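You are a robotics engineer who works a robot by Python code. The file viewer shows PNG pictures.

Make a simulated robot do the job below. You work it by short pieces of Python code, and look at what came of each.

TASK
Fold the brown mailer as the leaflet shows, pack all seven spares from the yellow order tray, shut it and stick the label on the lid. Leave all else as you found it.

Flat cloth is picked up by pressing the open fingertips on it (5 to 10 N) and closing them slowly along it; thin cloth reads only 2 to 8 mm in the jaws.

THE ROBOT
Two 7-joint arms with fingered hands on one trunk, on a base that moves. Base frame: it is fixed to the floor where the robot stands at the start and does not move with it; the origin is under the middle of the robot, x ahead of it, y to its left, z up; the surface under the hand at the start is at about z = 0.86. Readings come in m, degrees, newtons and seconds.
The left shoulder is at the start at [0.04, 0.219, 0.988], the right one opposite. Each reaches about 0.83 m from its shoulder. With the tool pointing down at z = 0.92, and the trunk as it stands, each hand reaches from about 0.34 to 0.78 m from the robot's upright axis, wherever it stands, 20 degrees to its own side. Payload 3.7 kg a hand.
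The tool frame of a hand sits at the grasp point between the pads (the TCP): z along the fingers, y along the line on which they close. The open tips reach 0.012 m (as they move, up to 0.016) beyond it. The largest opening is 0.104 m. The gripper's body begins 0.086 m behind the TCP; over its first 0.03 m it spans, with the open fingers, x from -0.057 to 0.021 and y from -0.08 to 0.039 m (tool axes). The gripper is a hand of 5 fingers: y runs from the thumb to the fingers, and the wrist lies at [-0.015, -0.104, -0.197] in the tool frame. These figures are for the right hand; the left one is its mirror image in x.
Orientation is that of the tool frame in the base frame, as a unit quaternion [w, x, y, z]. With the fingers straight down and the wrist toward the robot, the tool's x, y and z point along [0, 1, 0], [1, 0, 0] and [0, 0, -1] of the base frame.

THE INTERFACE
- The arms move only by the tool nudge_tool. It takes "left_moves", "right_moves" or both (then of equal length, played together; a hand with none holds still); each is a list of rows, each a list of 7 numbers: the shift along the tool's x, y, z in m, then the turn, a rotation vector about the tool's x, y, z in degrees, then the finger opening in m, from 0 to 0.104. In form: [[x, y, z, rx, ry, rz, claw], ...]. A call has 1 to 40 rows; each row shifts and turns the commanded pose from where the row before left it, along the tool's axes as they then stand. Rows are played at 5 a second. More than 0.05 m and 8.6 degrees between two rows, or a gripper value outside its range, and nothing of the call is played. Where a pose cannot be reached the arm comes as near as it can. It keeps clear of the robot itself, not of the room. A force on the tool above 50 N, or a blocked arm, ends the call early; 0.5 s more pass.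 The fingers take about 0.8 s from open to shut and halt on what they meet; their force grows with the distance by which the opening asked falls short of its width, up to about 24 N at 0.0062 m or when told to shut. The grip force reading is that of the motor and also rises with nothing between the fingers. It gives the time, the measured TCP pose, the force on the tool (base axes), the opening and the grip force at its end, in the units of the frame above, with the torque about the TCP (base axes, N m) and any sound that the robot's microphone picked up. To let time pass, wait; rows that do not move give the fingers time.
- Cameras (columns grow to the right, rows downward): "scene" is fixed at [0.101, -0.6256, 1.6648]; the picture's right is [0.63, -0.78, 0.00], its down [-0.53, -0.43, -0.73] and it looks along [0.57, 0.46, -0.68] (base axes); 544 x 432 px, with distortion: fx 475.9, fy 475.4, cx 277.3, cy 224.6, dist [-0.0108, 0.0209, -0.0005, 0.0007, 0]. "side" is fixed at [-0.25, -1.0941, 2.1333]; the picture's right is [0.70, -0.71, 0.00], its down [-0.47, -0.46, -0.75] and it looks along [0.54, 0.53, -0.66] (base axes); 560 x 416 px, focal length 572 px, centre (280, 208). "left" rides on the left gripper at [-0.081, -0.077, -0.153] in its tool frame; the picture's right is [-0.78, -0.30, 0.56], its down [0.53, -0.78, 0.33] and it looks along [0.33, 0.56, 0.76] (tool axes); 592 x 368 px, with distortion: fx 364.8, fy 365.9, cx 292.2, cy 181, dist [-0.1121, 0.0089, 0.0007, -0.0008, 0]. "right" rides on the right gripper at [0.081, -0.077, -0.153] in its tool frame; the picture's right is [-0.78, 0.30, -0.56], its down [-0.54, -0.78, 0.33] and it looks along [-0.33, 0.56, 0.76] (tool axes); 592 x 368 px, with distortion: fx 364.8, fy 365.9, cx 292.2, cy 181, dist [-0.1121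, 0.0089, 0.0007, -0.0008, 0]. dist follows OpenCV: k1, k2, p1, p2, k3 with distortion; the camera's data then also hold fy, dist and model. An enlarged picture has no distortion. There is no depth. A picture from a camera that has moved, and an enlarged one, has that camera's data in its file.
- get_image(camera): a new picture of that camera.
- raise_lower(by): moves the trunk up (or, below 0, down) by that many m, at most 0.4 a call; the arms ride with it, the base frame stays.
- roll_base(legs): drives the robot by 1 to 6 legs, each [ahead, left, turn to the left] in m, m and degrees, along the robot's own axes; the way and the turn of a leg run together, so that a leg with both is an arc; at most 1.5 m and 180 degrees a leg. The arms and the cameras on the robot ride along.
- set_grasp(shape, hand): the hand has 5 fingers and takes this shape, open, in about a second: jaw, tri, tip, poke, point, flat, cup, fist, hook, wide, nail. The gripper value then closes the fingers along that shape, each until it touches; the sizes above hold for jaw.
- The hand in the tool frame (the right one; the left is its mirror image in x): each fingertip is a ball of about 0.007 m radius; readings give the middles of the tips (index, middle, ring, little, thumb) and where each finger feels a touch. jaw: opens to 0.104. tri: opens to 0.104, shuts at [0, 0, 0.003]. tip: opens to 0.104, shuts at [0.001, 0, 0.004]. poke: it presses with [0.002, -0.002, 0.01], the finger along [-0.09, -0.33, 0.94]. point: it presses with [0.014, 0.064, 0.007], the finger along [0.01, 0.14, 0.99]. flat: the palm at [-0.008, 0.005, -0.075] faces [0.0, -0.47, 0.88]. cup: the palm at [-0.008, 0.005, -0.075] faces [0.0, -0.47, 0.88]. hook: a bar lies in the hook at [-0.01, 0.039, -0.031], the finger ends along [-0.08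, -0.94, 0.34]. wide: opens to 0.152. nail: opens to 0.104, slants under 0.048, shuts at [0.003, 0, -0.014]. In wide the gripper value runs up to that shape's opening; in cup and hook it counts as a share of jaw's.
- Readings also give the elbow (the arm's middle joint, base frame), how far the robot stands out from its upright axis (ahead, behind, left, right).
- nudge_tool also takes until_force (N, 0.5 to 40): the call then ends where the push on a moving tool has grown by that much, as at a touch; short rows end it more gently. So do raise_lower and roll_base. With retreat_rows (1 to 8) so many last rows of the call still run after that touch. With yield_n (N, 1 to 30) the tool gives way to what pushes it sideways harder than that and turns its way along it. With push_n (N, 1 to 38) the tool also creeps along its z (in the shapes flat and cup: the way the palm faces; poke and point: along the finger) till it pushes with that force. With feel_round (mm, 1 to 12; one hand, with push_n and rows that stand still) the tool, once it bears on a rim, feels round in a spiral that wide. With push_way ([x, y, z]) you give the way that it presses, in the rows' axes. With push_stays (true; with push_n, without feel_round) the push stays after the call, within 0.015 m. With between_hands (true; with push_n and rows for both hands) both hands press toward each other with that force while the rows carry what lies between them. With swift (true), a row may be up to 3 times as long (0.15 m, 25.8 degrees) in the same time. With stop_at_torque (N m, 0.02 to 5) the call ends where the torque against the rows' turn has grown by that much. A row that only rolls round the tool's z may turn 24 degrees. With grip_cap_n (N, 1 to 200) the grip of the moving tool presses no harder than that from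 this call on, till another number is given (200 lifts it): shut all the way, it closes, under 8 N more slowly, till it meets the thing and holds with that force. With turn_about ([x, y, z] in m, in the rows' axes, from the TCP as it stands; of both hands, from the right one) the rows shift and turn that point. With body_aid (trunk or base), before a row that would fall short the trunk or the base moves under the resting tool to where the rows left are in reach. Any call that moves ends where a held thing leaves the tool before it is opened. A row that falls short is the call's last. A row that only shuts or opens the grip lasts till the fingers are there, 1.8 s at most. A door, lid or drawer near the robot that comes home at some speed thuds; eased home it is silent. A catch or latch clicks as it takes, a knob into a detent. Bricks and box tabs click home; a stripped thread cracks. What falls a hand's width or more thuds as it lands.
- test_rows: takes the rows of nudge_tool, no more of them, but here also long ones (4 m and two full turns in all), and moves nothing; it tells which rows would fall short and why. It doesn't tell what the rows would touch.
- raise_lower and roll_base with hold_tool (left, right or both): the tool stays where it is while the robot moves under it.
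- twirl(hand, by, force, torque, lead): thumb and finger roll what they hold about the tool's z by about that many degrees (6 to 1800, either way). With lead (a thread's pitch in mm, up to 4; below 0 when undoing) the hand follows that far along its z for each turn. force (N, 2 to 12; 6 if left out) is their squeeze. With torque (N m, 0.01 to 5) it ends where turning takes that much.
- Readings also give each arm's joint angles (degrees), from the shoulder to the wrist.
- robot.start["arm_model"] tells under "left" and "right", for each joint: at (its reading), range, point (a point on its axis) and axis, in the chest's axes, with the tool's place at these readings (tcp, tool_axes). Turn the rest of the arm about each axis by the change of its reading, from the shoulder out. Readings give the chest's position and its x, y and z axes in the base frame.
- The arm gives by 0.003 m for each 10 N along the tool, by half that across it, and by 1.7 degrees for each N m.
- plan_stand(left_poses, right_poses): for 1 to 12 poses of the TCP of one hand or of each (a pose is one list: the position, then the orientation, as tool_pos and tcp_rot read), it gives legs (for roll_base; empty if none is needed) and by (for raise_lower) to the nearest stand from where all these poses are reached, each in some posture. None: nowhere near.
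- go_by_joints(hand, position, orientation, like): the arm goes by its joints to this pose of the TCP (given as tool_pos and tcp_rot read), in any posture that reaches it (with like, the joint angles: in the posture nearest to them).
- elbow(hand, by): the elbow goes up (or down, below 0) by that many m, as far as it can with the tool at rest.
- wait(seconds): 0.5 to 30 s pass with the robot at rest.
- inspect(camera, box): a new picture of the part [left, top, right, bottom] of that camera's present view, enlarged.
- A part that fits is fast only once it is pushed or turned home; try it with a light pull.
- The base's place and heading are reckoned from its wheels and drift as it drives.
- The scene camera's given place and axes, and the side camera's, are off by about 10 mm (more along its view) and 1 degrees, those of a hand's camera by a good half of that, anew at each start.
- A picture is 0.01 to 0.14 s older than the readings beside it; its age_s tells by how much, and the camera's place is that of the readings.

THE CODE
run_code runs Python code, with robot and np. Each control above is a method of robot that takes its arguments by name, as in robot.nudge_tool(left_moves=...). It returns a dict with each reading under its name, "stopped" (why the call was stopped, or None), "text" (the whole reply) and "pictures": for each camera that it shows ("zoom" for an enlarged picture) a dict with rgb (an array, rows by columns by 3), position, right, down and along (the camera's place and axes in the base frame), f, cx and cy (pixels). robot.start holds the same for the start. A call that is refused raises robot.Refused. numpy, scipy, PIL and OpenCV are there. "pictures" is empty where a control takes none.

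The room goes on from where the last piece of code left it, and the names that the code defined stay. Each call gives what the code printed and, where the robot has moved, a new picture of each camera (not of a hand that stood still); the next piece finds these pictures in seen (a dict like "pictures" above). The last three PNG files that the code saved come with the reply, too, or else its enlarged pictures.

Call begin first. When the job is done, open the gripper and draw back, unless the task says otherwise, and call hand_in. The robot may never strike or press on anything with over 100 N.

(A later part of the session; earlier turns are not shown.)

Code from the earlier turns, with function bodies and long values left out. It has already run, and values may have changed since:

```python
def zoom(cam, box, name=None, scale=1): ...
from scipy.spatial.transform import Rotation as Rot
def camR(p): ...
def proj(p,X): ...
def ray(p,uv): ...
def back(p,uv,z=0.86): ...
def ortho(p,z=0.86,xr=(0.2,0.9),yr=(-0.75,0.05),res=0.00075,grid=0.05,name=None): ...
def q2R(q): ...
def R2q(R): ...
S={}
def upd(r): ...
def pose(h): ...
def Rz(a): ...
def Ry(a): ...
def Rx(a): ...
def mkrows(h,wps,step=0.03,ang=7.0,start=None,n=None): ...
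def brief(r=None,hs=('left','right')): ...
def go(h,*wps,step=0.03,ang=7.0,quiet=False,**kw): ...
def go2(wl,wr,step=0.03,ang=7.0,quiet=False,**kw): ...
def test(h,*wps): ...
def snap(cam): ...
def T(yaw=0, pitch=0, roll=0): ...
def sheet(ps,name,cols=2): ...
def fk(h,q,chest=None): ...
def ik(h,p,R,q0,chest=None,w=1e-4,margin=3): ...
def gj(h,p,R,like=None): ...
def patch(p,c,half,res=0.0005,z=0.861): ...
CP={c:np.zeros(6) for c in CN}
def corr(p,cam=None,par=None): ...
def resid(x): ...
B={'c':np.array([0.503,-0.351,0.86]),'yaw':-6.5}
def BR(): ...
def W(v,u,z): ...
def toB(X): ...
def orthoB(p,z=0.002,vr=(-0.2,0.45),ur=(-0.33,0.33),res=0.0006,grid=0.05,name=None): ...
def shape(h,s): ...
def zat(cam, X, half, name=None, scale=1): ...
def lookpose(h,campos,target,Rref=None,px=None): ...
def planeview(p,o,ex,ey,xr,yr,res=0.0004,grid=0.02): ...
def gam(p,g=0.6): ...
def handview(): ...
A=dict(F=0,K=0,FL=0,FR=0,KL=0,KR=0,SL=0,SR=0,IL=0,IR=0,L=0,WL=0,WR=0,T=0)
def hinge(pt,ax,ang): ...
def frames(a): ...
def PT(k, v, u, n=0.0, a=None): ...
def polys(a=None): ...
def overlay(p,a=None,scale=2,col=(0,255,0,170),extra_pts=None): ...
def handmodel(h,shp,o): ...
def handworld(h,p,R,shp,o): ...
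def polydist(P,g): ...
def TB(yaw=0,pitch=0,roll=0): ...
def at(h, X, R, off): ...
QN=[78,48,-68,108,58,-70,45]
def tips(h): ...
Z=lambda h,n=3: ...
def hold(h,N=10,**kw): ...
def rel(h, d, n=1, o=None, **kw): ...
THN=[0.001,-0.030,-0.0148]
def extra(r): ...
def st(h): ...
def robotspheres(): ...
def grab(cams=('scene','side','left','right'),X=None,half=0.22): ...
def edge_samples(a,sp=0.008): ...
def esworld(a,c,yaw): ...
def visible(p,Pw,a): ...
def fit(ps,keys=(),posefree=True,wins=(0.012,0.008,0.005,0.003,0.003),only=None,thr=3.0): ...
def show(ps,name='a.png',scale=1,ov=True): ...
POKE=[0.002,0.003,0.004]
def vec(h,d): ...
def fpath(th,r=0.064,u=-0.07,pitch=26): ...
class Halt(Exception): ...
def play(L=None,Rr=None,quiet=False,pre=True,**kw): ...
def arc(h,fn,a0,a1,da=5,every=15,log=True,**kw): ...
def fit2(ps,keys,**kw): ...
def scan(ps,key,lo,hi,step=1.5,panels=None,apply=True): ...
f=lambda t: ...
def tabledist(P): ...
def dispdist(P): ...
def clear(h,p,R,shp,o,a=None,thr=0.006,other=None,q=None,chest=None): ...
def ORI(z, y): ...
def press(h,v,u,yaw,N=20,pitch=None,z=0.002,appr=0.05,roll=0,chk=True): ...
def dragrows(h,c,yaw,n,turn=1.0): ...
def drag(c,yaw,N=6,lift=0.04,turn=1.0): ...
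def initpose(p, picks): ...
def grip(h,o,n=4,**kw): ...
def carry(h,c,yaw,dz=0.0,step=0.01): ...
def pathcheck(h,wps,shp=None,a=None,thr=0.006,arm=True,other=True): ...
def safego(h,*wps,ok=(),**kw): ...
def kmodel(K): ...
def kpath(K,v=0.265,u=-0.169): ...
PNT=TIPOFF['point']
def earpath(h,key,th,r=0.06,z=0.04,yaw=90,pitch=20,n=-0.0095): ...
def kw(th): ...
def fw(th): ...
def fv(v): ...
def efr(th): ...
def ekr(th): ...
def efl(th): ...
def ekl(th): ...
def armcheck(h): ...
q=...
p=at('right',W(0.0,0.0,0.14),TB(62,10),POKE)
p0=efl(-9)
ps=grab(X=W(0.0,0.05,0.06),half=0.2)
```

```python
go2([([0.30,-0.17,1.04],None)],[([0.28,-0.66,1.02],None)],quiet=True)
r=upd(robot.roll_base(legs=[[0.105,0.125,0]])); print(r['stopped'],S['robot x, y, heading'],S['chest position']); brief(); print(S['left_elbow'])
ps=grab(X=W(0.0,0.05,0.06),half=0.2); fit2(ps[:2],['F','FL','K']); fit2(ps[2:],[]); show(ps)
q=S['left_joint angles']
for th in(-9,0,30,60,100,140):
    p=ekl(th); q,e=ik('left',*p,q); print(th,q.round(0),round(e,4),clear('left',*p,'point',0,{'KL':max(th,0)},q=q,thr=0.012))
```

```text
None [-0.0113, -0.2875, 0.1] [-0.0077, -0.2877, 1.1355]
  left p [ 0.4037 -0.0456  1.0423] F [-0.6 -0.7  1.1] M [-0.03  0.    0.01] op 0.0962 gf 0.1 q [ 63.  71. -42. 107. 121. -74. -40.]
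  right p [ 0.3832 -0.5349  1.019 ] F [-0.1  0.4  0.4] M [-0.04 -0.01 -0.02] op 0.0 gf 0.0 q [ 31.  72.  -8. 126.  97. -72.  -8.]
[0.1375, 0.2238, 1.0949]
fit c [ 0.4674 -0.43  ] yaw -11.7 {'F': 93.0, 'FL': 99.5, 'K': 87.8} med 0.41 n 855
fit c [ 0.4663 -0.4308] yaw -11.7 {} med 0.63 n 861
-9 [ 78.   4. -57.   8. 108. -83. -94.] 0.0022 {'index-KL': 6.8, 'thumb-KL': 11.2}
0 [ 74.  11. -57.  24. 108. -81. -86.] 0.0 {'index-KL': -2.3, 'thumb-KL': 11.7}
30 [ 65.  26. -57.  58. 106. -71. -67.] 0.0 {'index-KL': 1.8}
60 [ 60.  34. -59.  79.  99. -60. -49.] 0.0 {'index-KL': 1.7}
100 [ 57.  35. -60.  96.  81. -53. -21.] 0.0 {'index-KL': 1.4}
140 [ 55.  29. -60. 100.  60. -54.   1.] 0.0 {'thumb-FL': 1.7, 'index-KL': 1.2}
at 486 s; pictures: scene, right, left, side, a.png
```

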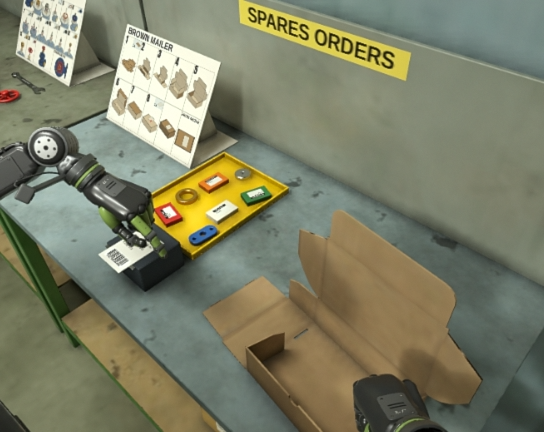

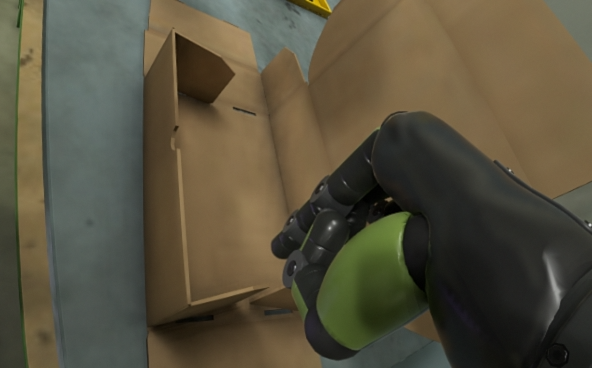

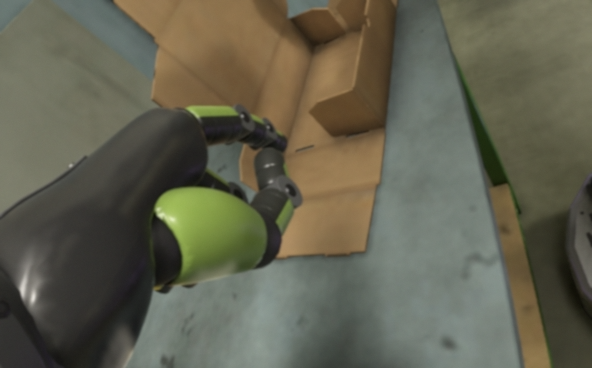

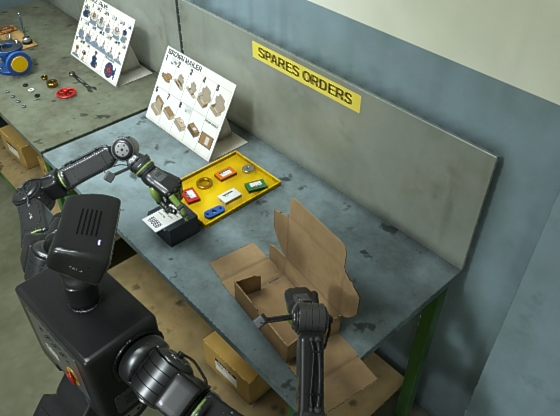

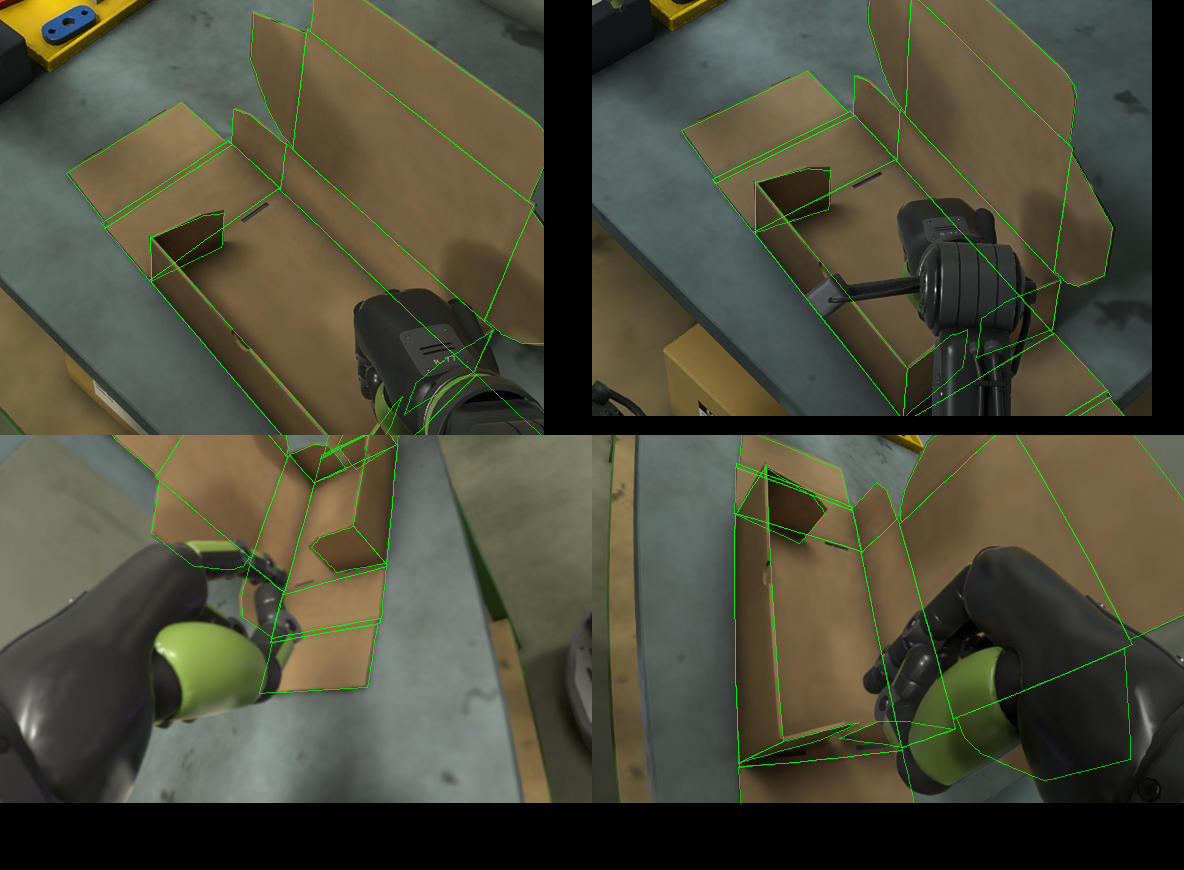

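```python
r=upd(robot.roll_base(legs=[[0.025,0.0,0]])); print(r['stopped'],S['robot x, y, heading'])
def ekl(th): return earpath('left','KL',th,r=0.066,z=float(np.interp(th,[62,100],[0.018,0.03])),yaw=float(np.interp(th,[10,132,145],[82,52,50])),pitch=9)
ps=grab(X=W(0.0,0.05,0.06),half=0.2); fit2(ps,['F','FL','K'])
p=at('right',W(0.0,0.0,0.14),TB(62,10),POKE); safego('right',p,quiet=True)
press('right',0.0,0.0,62,15,pitch=10,appr=0.03)
p0=ekl(-8); p1=(p0[0]+BR()@[0,0.035,0],p0[1])
safego('left',(p1[0]+BR()@[-0.05,0,0.05],p1[1]),p1,p0,quiet=True); brief(); armcheck('left'); print(S['left_elbow'])
arc('left',ekl,-8,42,da=5,every=25,until_force=4); armcheck('left')
A['KL']=42; ps=grab(X=W(0.0,0.05,0.06),half=0.2); fit2(ps,['K','KL']); show(ps)
```

```text
None [0.0134, -0.2874, -0.1]
fit c [ 0.467  -0.4307] yaw -11.7 {'F': 92.8, 'FL': 97.8, 'K': 88.0} med 0.51 n 1730
pathcheck right {}
  right idx [-0.0021 -0.0008  0.0109] th [-0.0089 -0.0085  0.0509] F [-1.1 -0.5 14.7] op 0.0 [[0.0046, 0.0018, 0.0104], None, None, None, None]
pathcheck left {}
  left p [ 0.6274 -0.2041  0.8689] F [-0.2  0.2 -0.2] M [-0.02 -0.01 -0.02] op 0.0962 gf 0.0 q [ 75.  10. -56.  25. 101. -84. -85.]
  right p [ 0.4683 -0.4331  0.8735] F [-5.6 -2.5 16.4] M [0.1  0.06 0.07] op 0.0 gf 0.0 q [ 32.  49. -35. 118.  64. -61.  -4.]
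[0.3623, -0.0326, 1.0627]
  17  left idx [0.0774 0.1924 0.0212] th [0.0678 0.2266 0.0435] F [1.7 0.8 0.1] op 0.0 [[-0.021, 0.0605, -0.0173], None, None, None, None]
  42  left idx [0.0501 0.1826 0.0224] th [0.0366 0.2147 0.0446] F [1.  0.2 0.7] op 0.0 [[-0.0193, 0.0675, 0.0065], None, None, None, None]
fit c [ 0.4701 -0.4292] yaw -11.8 {'K': 92.3, 'KL': 43.2} med 0.46 n 1177
at 502 s; pictures: scene, right, left, side, a.png
```

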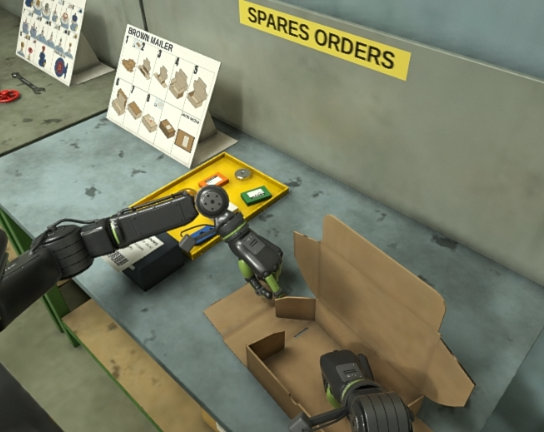

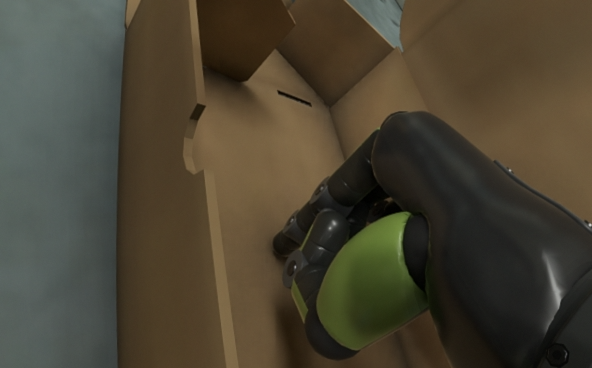

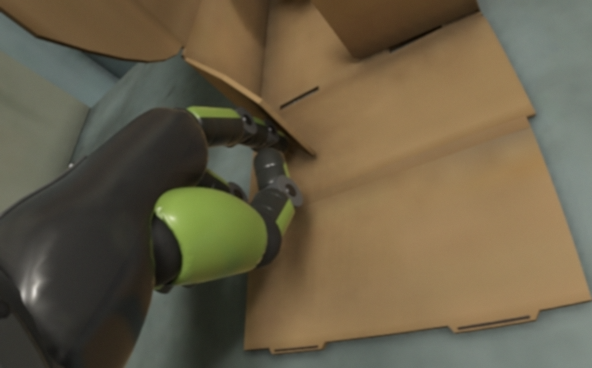

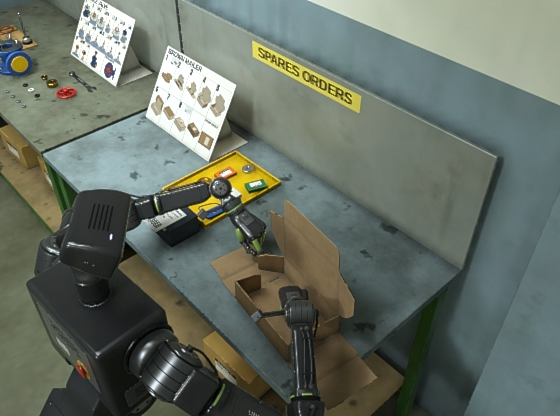

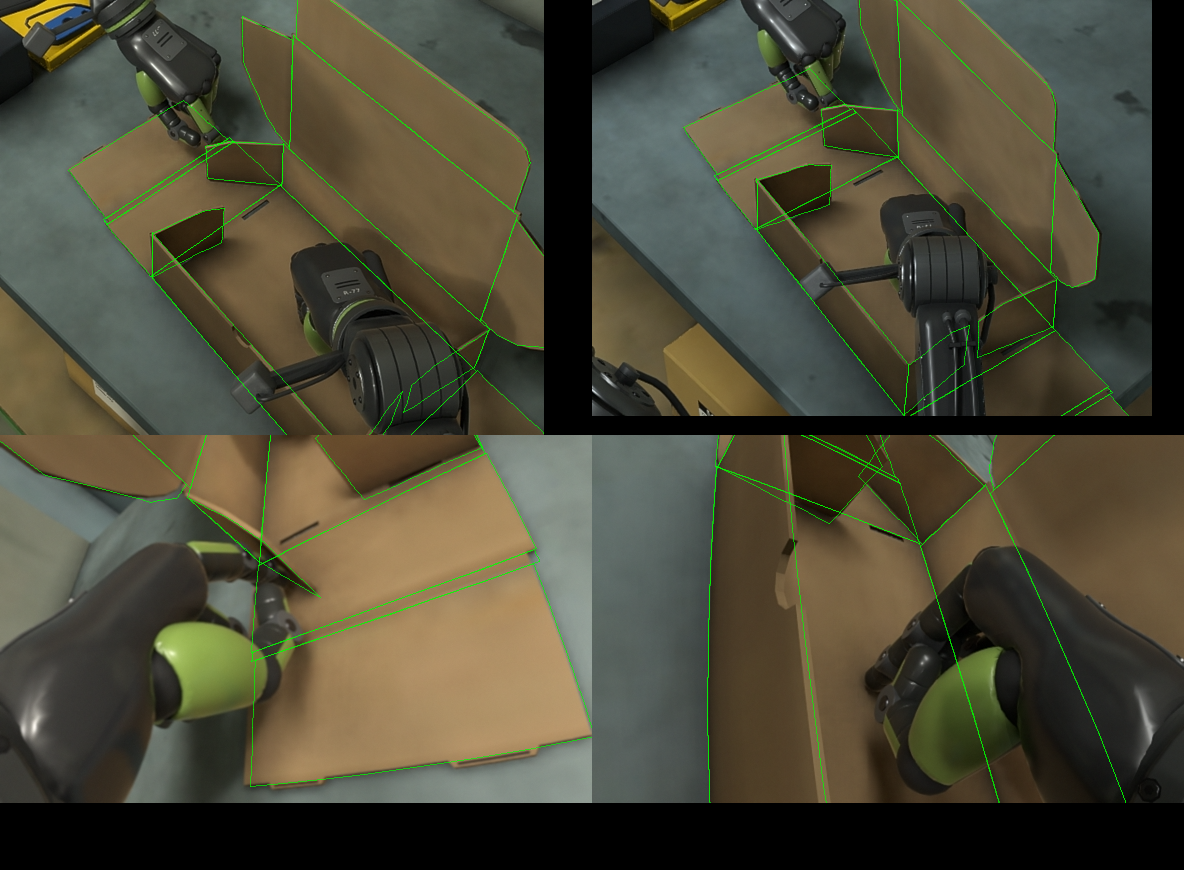

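```python
A['K']=90.5
arc('left',ekl,42,137,da=5,every=25,until_force=5); armcheck('left')
arc('left',ekl,137,84,da=7,log=False); armcheck('left')
rel('left',[0,0.03,0.02],2,quiet=True)
A['KL']=95; ps=grab(X=W(0.0,0.05,0.06),half=0.2); scan(ps,'KL',75,125); fit2(ps,['F','FL','K','KL','L','FR','KR']); show(ps)
```

```text
67  left idx [0.0281 0.1596 0.0217] th [0.012  0.1914 0.0438] F [0.7 0.2 0.4] op 0.0 [[-0.0191, 0.0677, 0.0048], None, None, None, None]
  92  left idx [0.0203 0.1354 0.0318] th [0.001  0.1642 0.0531] F [0.7 0.2 0.2] op 0.0961 [[-0.0187, 0.067, 0.0053], None, None, None, None]
 117  left idx [0.0247 0.1054 0.0333] th [0.0004 0.1328 0.0549] F [0.6 1.  0.6] op 0.0 [[-0.0142, 0.07, 0.0053], None, None, None, None]
 137  left idx [0.0355 0.0878 0.033 ] th [0.0091 0.1118 0.055 ] F [-0.3  0.8 -0.3] op 0.0956 [[-0.0104, 0.0682, 0.0055], None, None, None, None]
scan KL [(94.5, 1622), (118.5, 577), (112.5, 577)]
fit c [ 0.4703 -0.4289] yaw -11.9 {'F': 92.6, 'FL': 98.7, 'K': 89.7, 'KL': 93.8, 'L': -1.1, 'FR': 100.9, 'KR': 99.1} med 0.44 n 1118
at 514 s; pictures: scene, left, side, a.png
```

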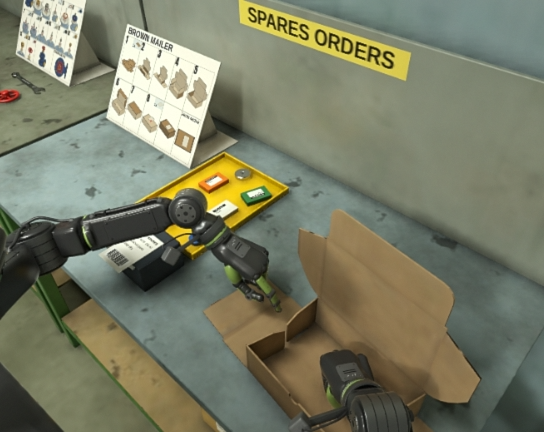

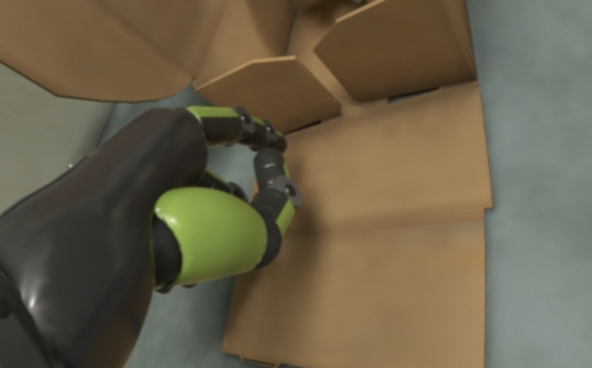

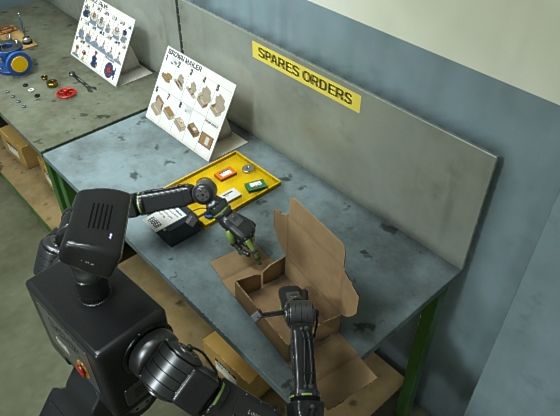

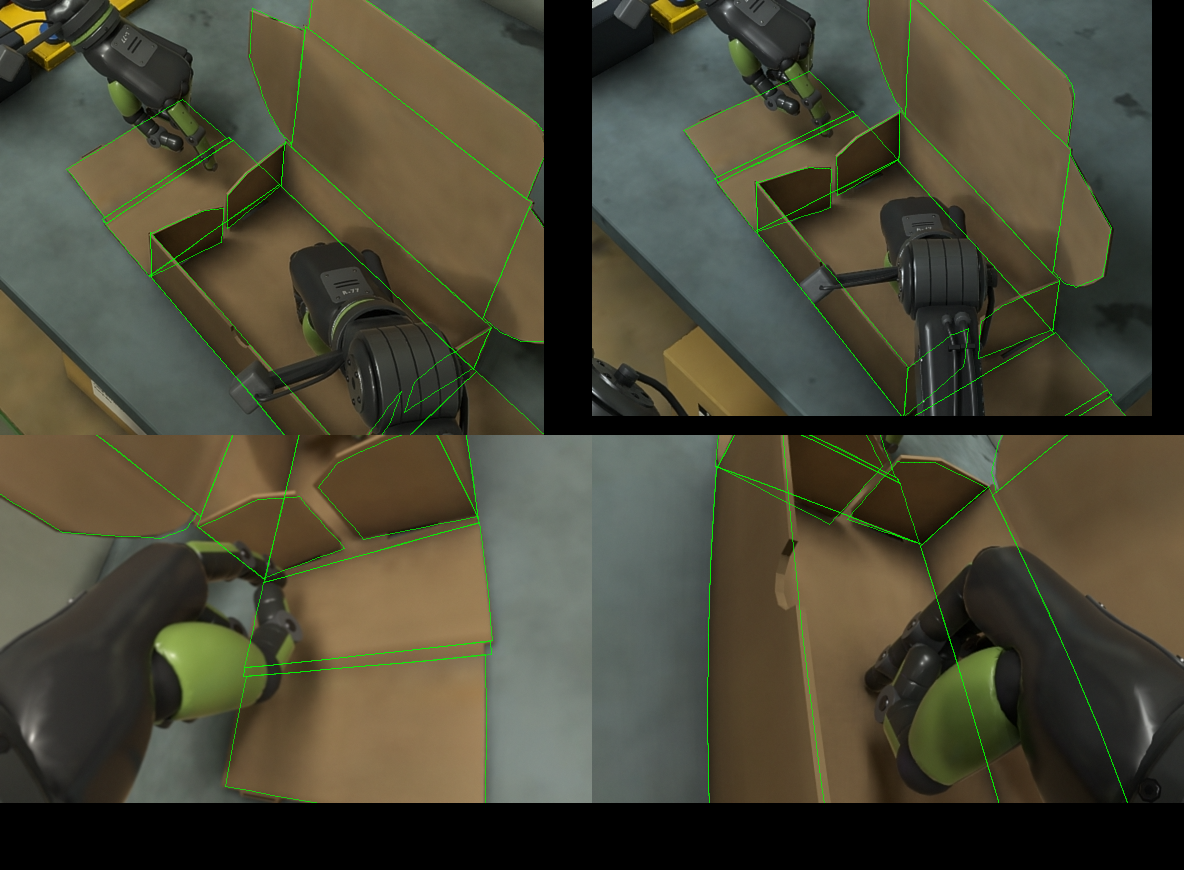

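```python
safego('left',(pose('left')[0]+BR()@[0,0.02,0.11],None),([0.42,-0.08,1.05],None),quiet=True)
rel('right',[-0.01,0,0.13],4,quiet=True); rel('right',[-0.05,-0.12,0.02],5,quiet=True)
r=upd(robot.roll_base(legs=[[-0.105,0,0],[0,-0.16,0]])); print(r['stopped'],S['robot x, y, heading'],S['chest position']); brief()
shape('left','poke'); shape('right','point')
ps=grab(X=W(0.0,-0.05,0.08),half=0.22); fit2(ps[:2],[]); fit2(ps[2:],[]); fit2(ps,['F','K','L','WR']); show(ps)
```

```text
pathcheck left {}
None [-0.0872, -0.4441, -0.0] [-0.0882, -0.4538, 1.1363]
  left p [ 0.3128 -0.2461  1.0543] F [-0.8 -0.1 -0.3] M [0.03 0.02 0.01] op 0.0962 gf 0.0 q [ 69.  66. -44. 111. 115. -78. -30.]
  right p [ 0.2805 -0.703   1.0181] F [ 0.3 -0.6 -0.2] M [ 0.02 -0.01 -0.01] op 0.0 gf 0.1 q [ 16.  78.   3. 130. 100. -65.  -8.]
left poke 0.0 [[-0.0019, 0.0022, 0.0022], [0.009, -0.0042, -0.0437], [0.025, -0.0072, -0.0497], [0.039, -0.0082, -0.0571], [-0.0099, 0.0004, -0.0403]]
right point 0.0 [[0.014, 0.0677, -0.0015], [-0.0097, -0.0073, -0.055], [-0.0245, -0.0115, -0.0586], [-0.0368, -0.01, -0.0597], [0.019, 0.0342, -0.0274]]
fit c [ 0.4701 -0.4293] yaw -11.8 {} med 0.46 n 1216
fit c [ 0.4682 -0.4326] yaw -12.1 {} med 0.57 n 767
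fit c [ 0.4695 -0.4302] yaw -11.9 {'F': 91.2, 'K': 89.7, 'L': -1.2, 'WR': 7.5} med 0.55 n 1960
at 527 s; pictures: scene, right, left, side, a.png
```

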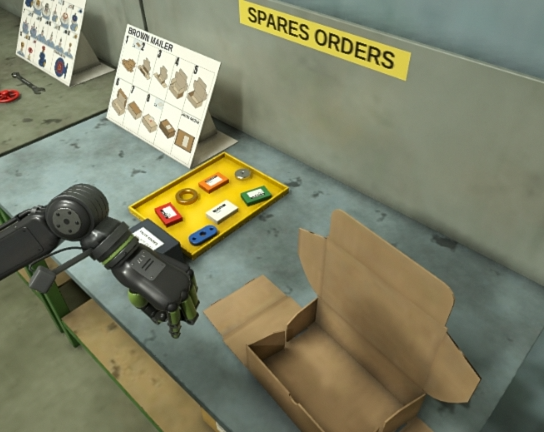

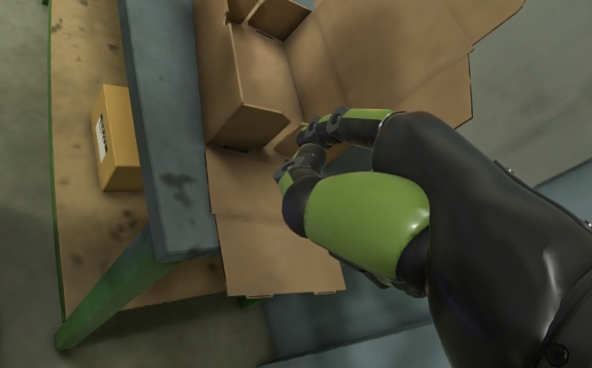

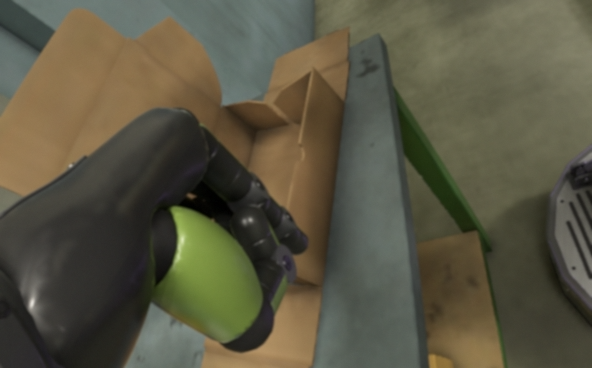

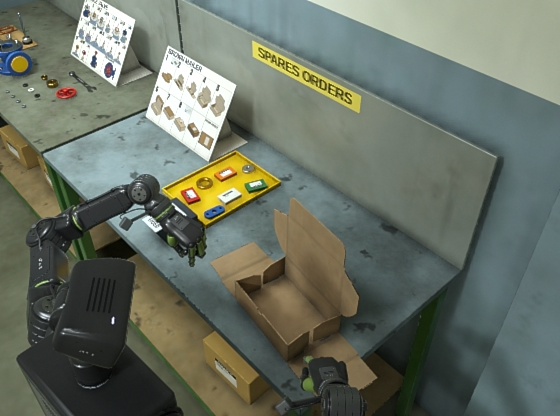

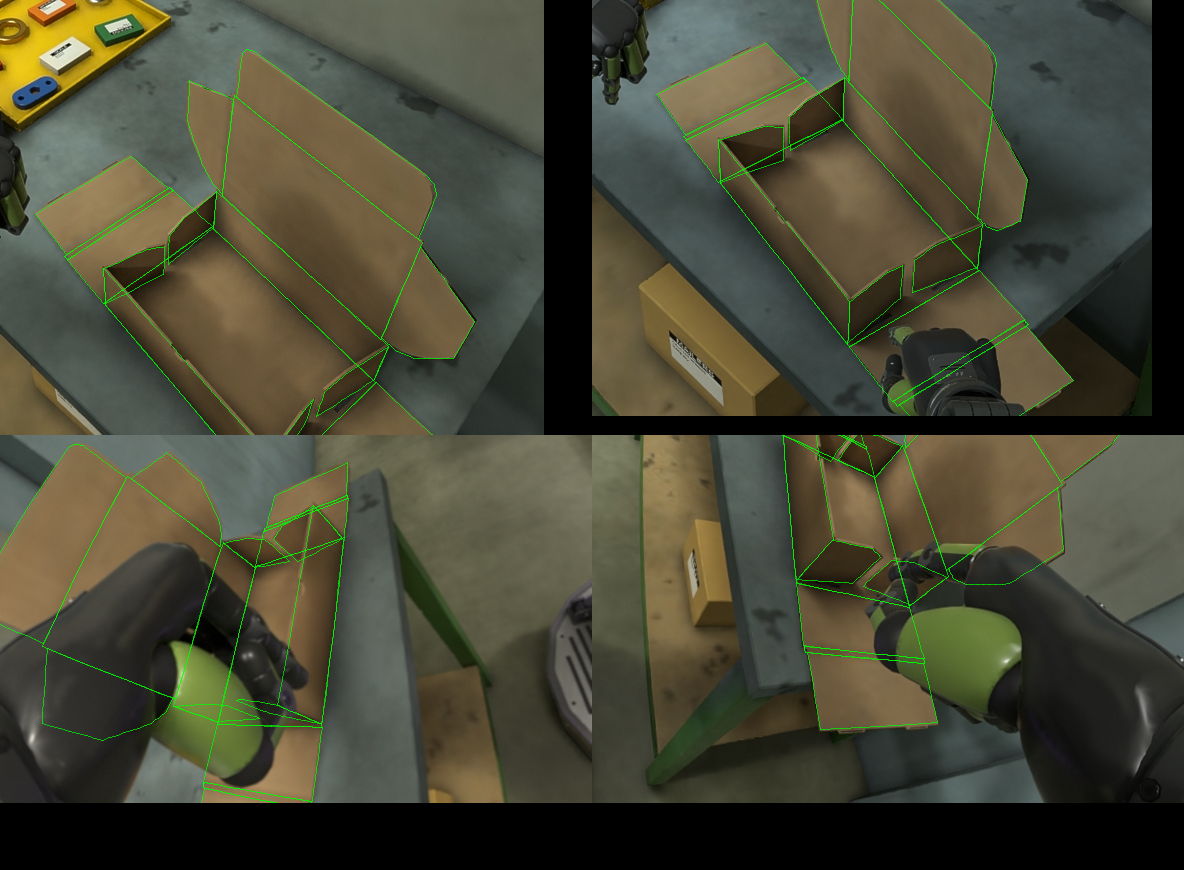

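```python
DR={'R':np.eye(3),'t':np.zeros(3)}
def corr(p,cam=None,par=None):
    cam=cam or p['cam']; d=CP[cam] if par is None else par
    R=camR(p).T; R2=R@Rot.from_rotvec(d[3:]).as_matrix(); pos=np.array(p['position'])+R@d[:3]
    if cam in('scene','side'): R2=DR['R']@R2; pos=DR['R']@pos+DR['t']
    q=dict(p); q['position']=pos; q['right'],q['down'],q['along']=R2.T; q['cam']=cam
    return q
DR['t']=np.array([-0.0018,-0.003,0]); B['c']=np.array([0.4682,-0.4325,0.86]); B['yaw']=-11.95
Z0=0.002; ES=edge_samples(A)
shape('left','point')
p=at('left',W(0.0,0.005,0.14),TB(-68,0),PNT); safego('left',p,quiet=True)
press('left',0.0,0.005,-68,20,pitch=0,appr=0.03)
def wp(d): return at('right',PT('WR',0.265,-0.17,0.0095-d),TB(15,50),PNT)
print(clear('right',*wp(0),'point',0,thr=0.01,other=('left',*pose('left'),'point',0)))
safego('right',wp(-0.06),wp(-0.012),quiet=True)
go('right',wp(0.04),step=0.008,quiet=True); st('right'); go('right',wp(-0.04),step=0.015,quiet=True)
A['K']=86;A['L']=-3
ps=grab(X=W(0.0,-0.05,0.08),half=0.22); fit2(ps,['F','K','L','WR']); show(ps); st('left')
```

```text
left point 0.0 [[-0.0142, 0.0683, -0.0023], [0.0105, -0.0085, -0.0524], [0.025, -0.0103, -0.0586], [0.0382, -0.0108, -0.0605], [-0.019, 0.0325, -0.0267]]
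pathcheck left {}
  left idx [ 0.0025 -0.0003  0.0078] th [-0.0132  0.0306  0.0327] F [-1.6  4.9 18.6] op 0.0 [[-0.017, 0.0675, 0.0038], None, None, None, None]
{'index-WR': 1.0, 'hands thumb/palm': 219.0}
pathcheck right {}
  right idx [ 0.1108 -0.1725  0.183 ] th [ 0.0713 -0.1804  0.176 ] F [ 0.4  0.2 -0.6] op 0.0 
fit c [ 0.4678 -0.4328] yaw -11.8 {'F': 93.0, 'K': 82.0, 'L': -1.6, 'WR': 5.0} med 0.46 n 1064
  left idx [ 0.0027 -0.0012  0.0078] th [-0.0128  0.0282  0.0336] F [-1.9  2.4 19.5] op 0.0962 [[-0.0163, 0.0667, 0.0044], None, None, None, None]
at 542 s; pictures: scene, right, left, side, a.png
```

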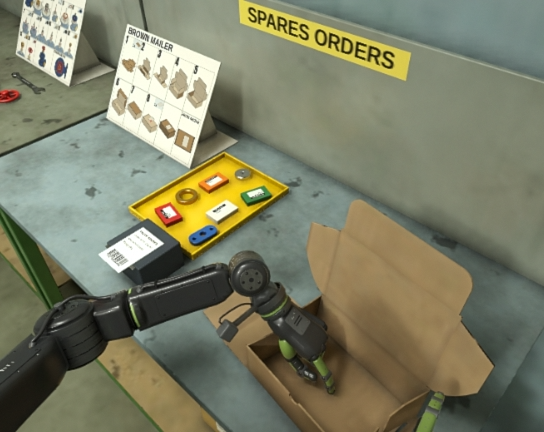

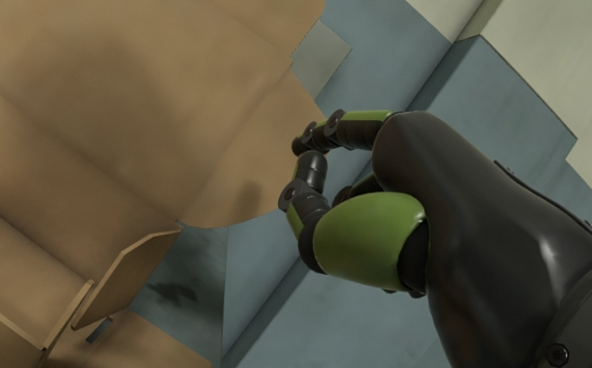

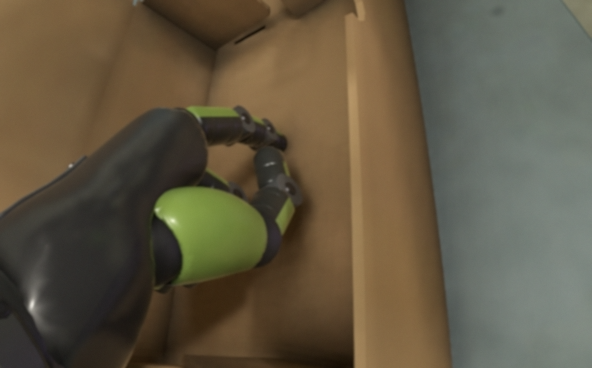

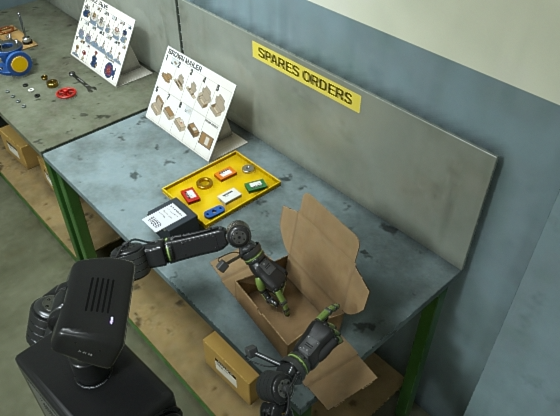

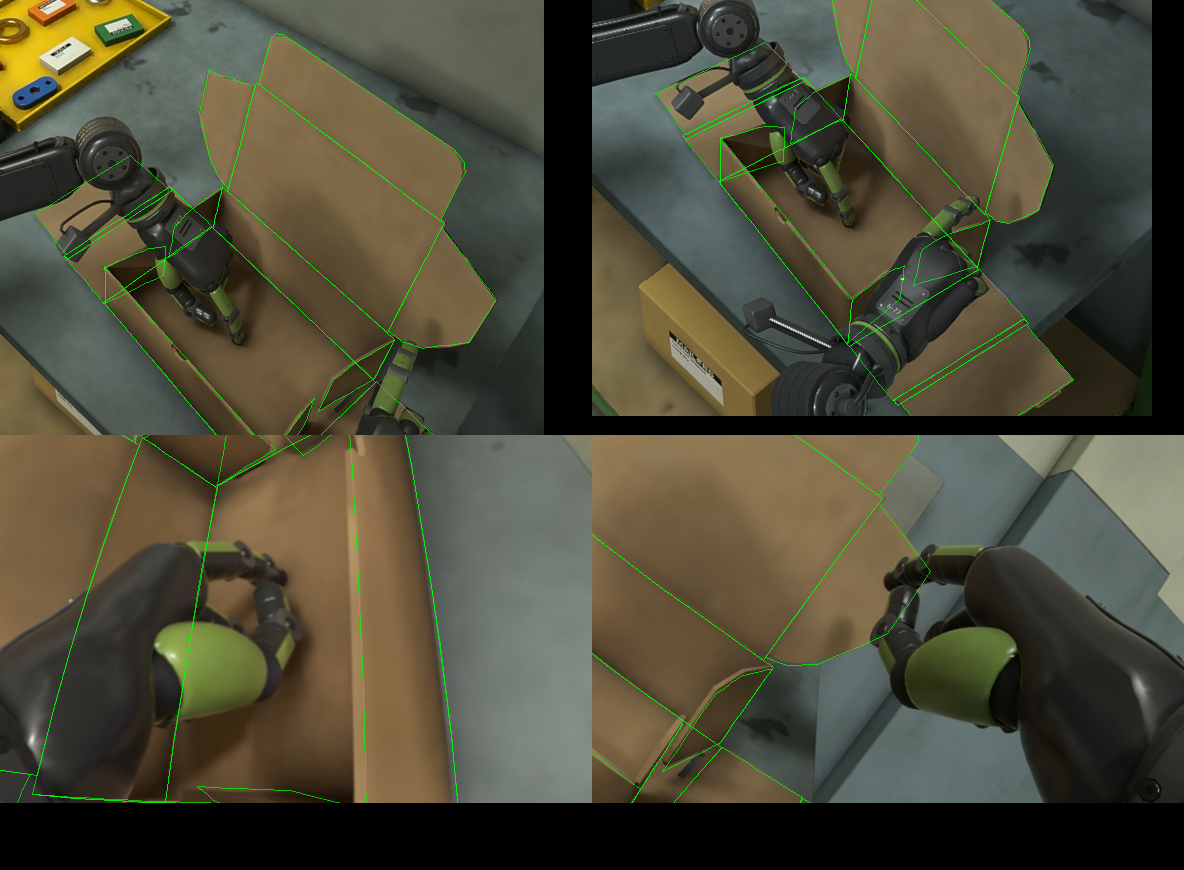

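```python
safego('right',(pose('right')[0]+BR()@[-0.05,-0.10,0.0],None),(W(-0.02,-0.33,0.12),TB(85,26)),quiet=True)
shape('right','nail')
Z0=0.0025; ES=edge_samples(A)
def smodel(t,n='R'):
    S_=min(t,90.); I=float(np.interp(t,[0,39,90,200],[0,22,22,132])) if t>0 else 0
    return {'S'+n:S_,'I'+n:I}
def spath(t,h='right',uf=0.277):
    n='R' if h=='right' else 'L'; s=-1 if n=='R' else 1
    return at(h,PT('I'+n,-0.005,s*uf,-0.010,smodel(t,n)),TB(-s*85,float(np.interp(t,[100,160],[26,10]))),THN)
q=S['right_joint angles']
for t in(-3,0,20,45,70,90,120,150):
    p=spath(t); q,e=ik('right',*p,q); print(t,q.round(0),round(e,4),clear('right',*p,'nail',0.045,smodel(max(t,0)),q=q,thr=0.008,other=('left',*pose('left'),'point',0)))
brief()
```

```text
pathcheck right {'IK': -8}
Traceback (most recent call last):
  File "code76", line 2, in <module>
    safego('right',(pose('right')[0]+BR()@[-0.05,-0.10,0.0],None),(W(-0.02,-0.33,0.12),TB(85,26)),quiet=True)
    ~~~~~~^^^^^^^^^^^^^^^^^^^^^^^^^^^^^^^^^^^^^^^^^^^^^^^^^^^^^^^^^^^^^^^^^^^^^^^^^^^^^^^^^^^^^^^^^^^^^^^^^^^
  File "code49", line 22, in safego
    if bad: raise Halt('unsafe %s'%bad)
            ^^^^^^^^^^^^^^^^^^^^^^^^^^^
Halt: unsafe {'IK': -8}
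at 542 s; pictures: none, as the robot has not moved
```

```python
brief(hs=['right'])
safego('right',(W(0.0,-0.28,0.17),TB(50,35)),(W(-0.01,-0.33,0.12),TB(85,26)),quiet=True)
shape('right','nail')
Z0=0.0025; ES=edge_samples(A)
def smodel(t,n='R'):
    S_=min(t,90.); I=float(np.interp(t,[0,39,90,200],[0,22,22,132])) if t>0 else 0
    return {'S'+n:S_,'I'+n:I}
def spath(t,h='right',uf=0.277):
    n='R' if h=='right' else 'L'; s=-1 if n=='R' else 1
    return at(h,PT('I'+n,-0.005,s*uf,-0.010,smodel(t,n)),TB(-s*85,float(np.interp(t,[100,160],[26,10]))),THN)
q=S['right_joint angles']
for t in(-3,0,20,45,70,90,120,150):
    p=spath(t); q,e=ik('right',*p,q); print(t,q.round(0),round(e,4),clear('right',*p,'nail',0.045,smodel(max(t,0)),q=q,thr=0.008,other=('left',*pose('left'),'point',0)))
brief()
```

```text
right p [ 0.4284 -0.615   0.9963] F [-0.9  0.9  0.3] M [0.02 0.02 0.  ] op 0.0 gf 0.1 q [ 16.  26. -24. 133. -14. -59.  39.]
pathcheck right {}
right nail 0.0951 [[0.0007, 0.0545, 0.0039], [-0.0095, -0.0044, -0.0477], [-0.0244, -0.0077, -0.0571], [-0.0359, -0.0087, -0.0638], [0.0029, -0.0508, 0.004]]
-3 [ 35.  47. -31.  80. 112. -67. -71.] 0.0 {'index-SR': 6.7, 'index-PR': 2.8, 'f0-IR': 3.4, 'f1-IR': 6.1, 'index-IR': -0.0, 'thumb-IR': 1.2, 'index-table': 3.5, 'hands index/index': 194.0}
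0 [ 35.  48. -31.  81. 112. -67. -70.] 0.0 {'index-IR': 7.6, 'thumb-IR': 0.8, 'hands index/index': 196.0}
20 [ 41.  50. -31.  86. 112. -68. -61.] 0.0 {'thumb-IR': 2.8, 'hands index/index': 201.0}
45 [ 50.  46. -33.  90. 108. -68. -49.] 0.0 {'thumb-IR': 3.1, 'hands index/index': 183.0}
70 [ 56.  40. -37.  90. 102. -67. -40.] 0.0 {'thumb-IR': 3.1, 'hands index/palm': 145.0}
90 [ 59.  34. -41.  89.  97. -64. -36.] 0.0 {'thumb-IR': 2.9, 'hands index/palm': 107.0}
120 [ 63.  29. -46.  86.  91. -65. -32.] 0.0 {'thumb-IR': 2.5, 'hands index/palm': 68.0}
150 [ 65.  25. -52.  82.  86. -68. -29.] 0.0 {'thumb-IR': 2.1, 'hands index/palm': 25.0}
  left p [ 0.4732 -0.3707  0.8648] F [-2.3  3.6 20.1] M [-1.38  0.09 -0.15] op 0.0002 gf 0.2 q [ 66.  27. -61.  69.  93. -70. -49.]
  right p [ 0.3901 -0.7562  0.98  ] F [-0.6  0.3 -0.8] M [0.01 0.01 0.01] op 0.0951 gf 0.1 q [ 41.  61. -23.  84. 122. -79. -63.]
at 545 s; pictures: scene, right, side
```

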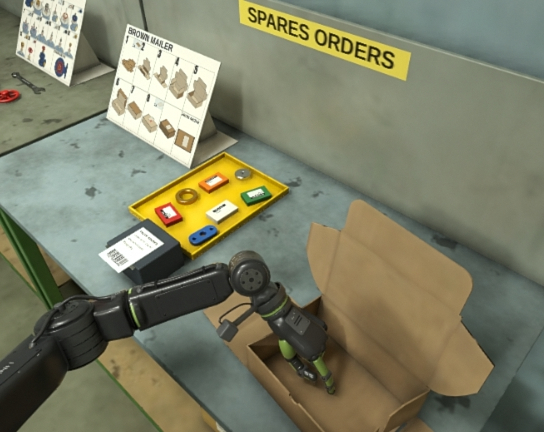

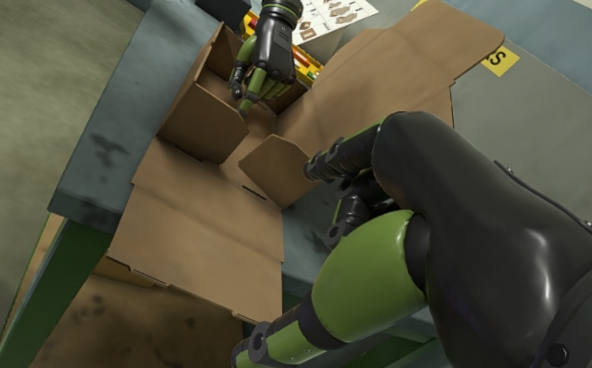

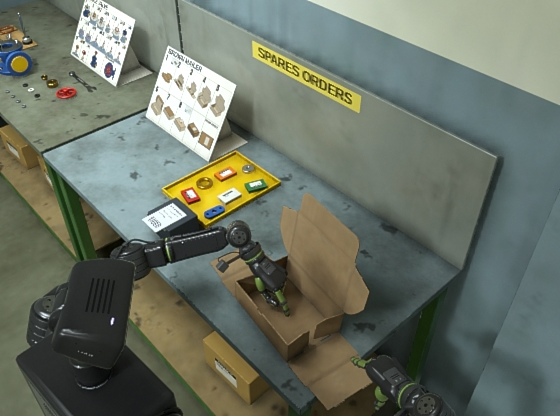

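```python
p0=spath(-1.3); p1=(p0[0]+BR()@[0,-0.035,0],p0[1])
safego('right',(p1[0]+[0,0,0.05],p1[1],0.045),p1,quiet=True); go('right',p0,step=0.008,quiet=True,until_force=3); st('right')
arc('right',spath,-1.3,70,da=4,every=24,until_force=5)
A.update(smodel(70)); ps=grab(X=W(0.0,-0.1,0.08),half=0.2); fit2(ps,['SR','IR','K']); show(ps)
```

```text
pathcheck right {'f0-IR': 5.0, 'index-IR': 2.2}
  right idx [-0.0018 -0.2257  0.0125] th [-0.0067 -0.2793 -0.012 ] F [-0.9 -0.6  0. ] op 0.044 
  23  right idx [ 0.0014 -0.2097  0.0883] th [-0.0035 -0.2634  0.0641] F [ 0.6 -0.2 -1.1] op 0.0443 [None, None, None, None, [0.0016, -0.024, -0.0183]]
  47  right idx [ 0.0007 -0.1644  0.1446] th [-0.0043 -0.2183  0.1209] F [-0.2 -1.7 -1.1] op 0.0442 [None, None, None, None, [0.0021, -0.0229, -0.0153]]
  70  right idx [ 0.0024 -0.1118  0.1703] th [-0.0017 -0.1664  0.1454] F [-0.4 -0.1  0.3] op 0.0445 [None, None, None, None, [-0.0018, -0.0248, -0.0068]]
fit c [ 0.4677 -0.4329] yaw -11.9 {'SR': 73.4, 'IR': 13.3, 'K': 82.2} med 0.45 n 1185
at 559 s; pictures: scene, right, side, a.png
```

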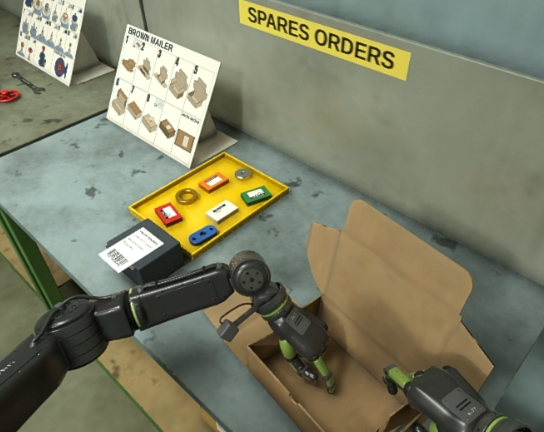

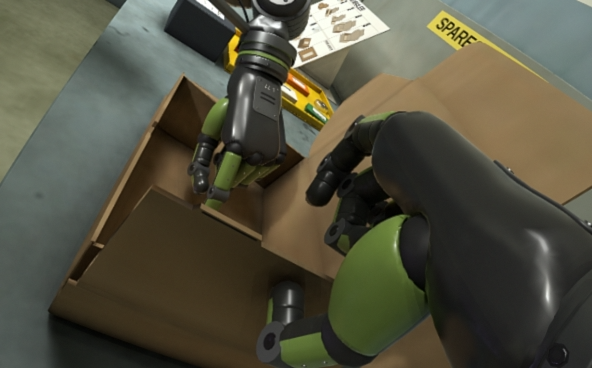

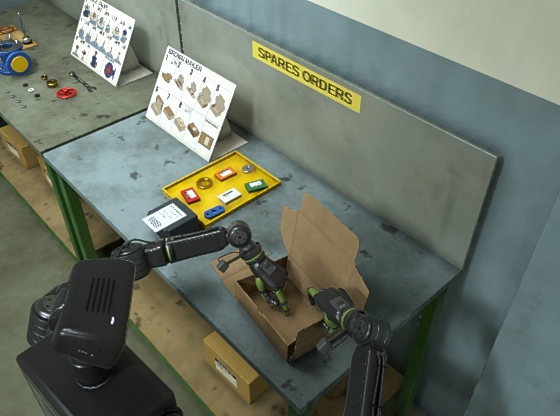

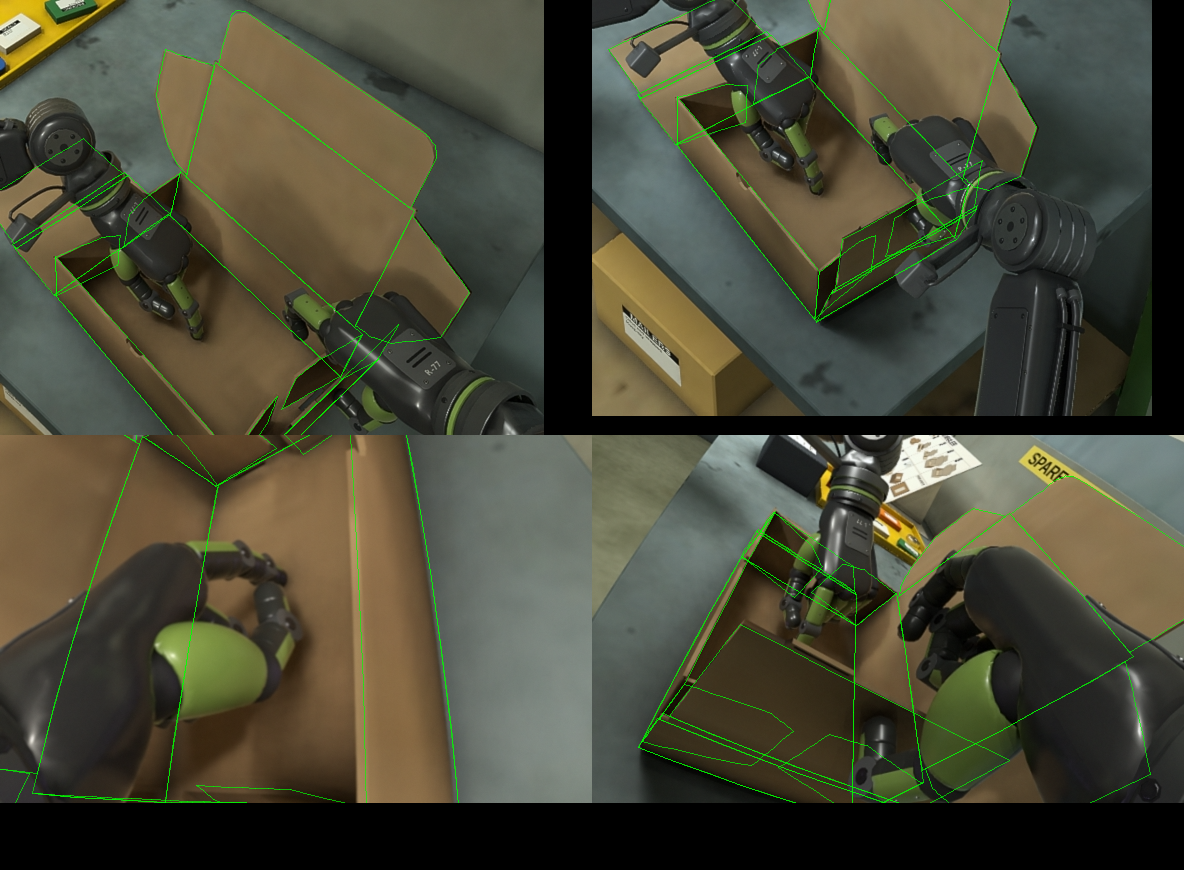

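```python
arc('right',spath,70,148,da=5,every=20,until_force=5)
A.update(smodel(148)); ps=grab(X=W(0.0,-0.1,0.08),half=0.13); fit2(ps,['SR','IR','K','F']); show(ps)
zat('right',W(-0.08,-0.13,0.07),0.04,'b.png',1.5);
```

```text
90  right idx [-0.0031 -0.0628  0.1711] th [-0.0064 -0.117   0.1461] F [ 0.7 -1.   1. ] op 0.0454 [None, None, None, None, [-0.0034, -0.0253, -0.0056]]
 110  right idx [-0.0014 -0.0411  0.1588] th [-0.0051 -0.0954  0.137 ] F [-0.7 -2.   0.4] op 0.0436 [None, None, None, None, [-0.0022, -0.0253, -0.0066]]
 130  right idx [-0.0011 -0.0218  0.1395] th [-0.0055 -0.0789  0.1218] F [ 0.4 -0.7  2.1] op 0.0449 [None, None, None, None, [-0.0018, -0.025, -0.0063]]
 148  right idx [-0.0015 -0.0106  0.117 ] th [-0.0058 -0.0689  0.1051] F [ 0.2 -0.9  1.1] op 0.0448 [None, None, None, None, [-0.0024, -0.0253, -0.0073]]
fit c [ 0.4687 -0.4339] yaw -12.3 {'SR': 91.1, 'IR': 74.8, 'K': 82.4, 'F': 93.4} med 0.61 n 628
at 567 s; pictures: scene, right, side, a.png, b.png
```

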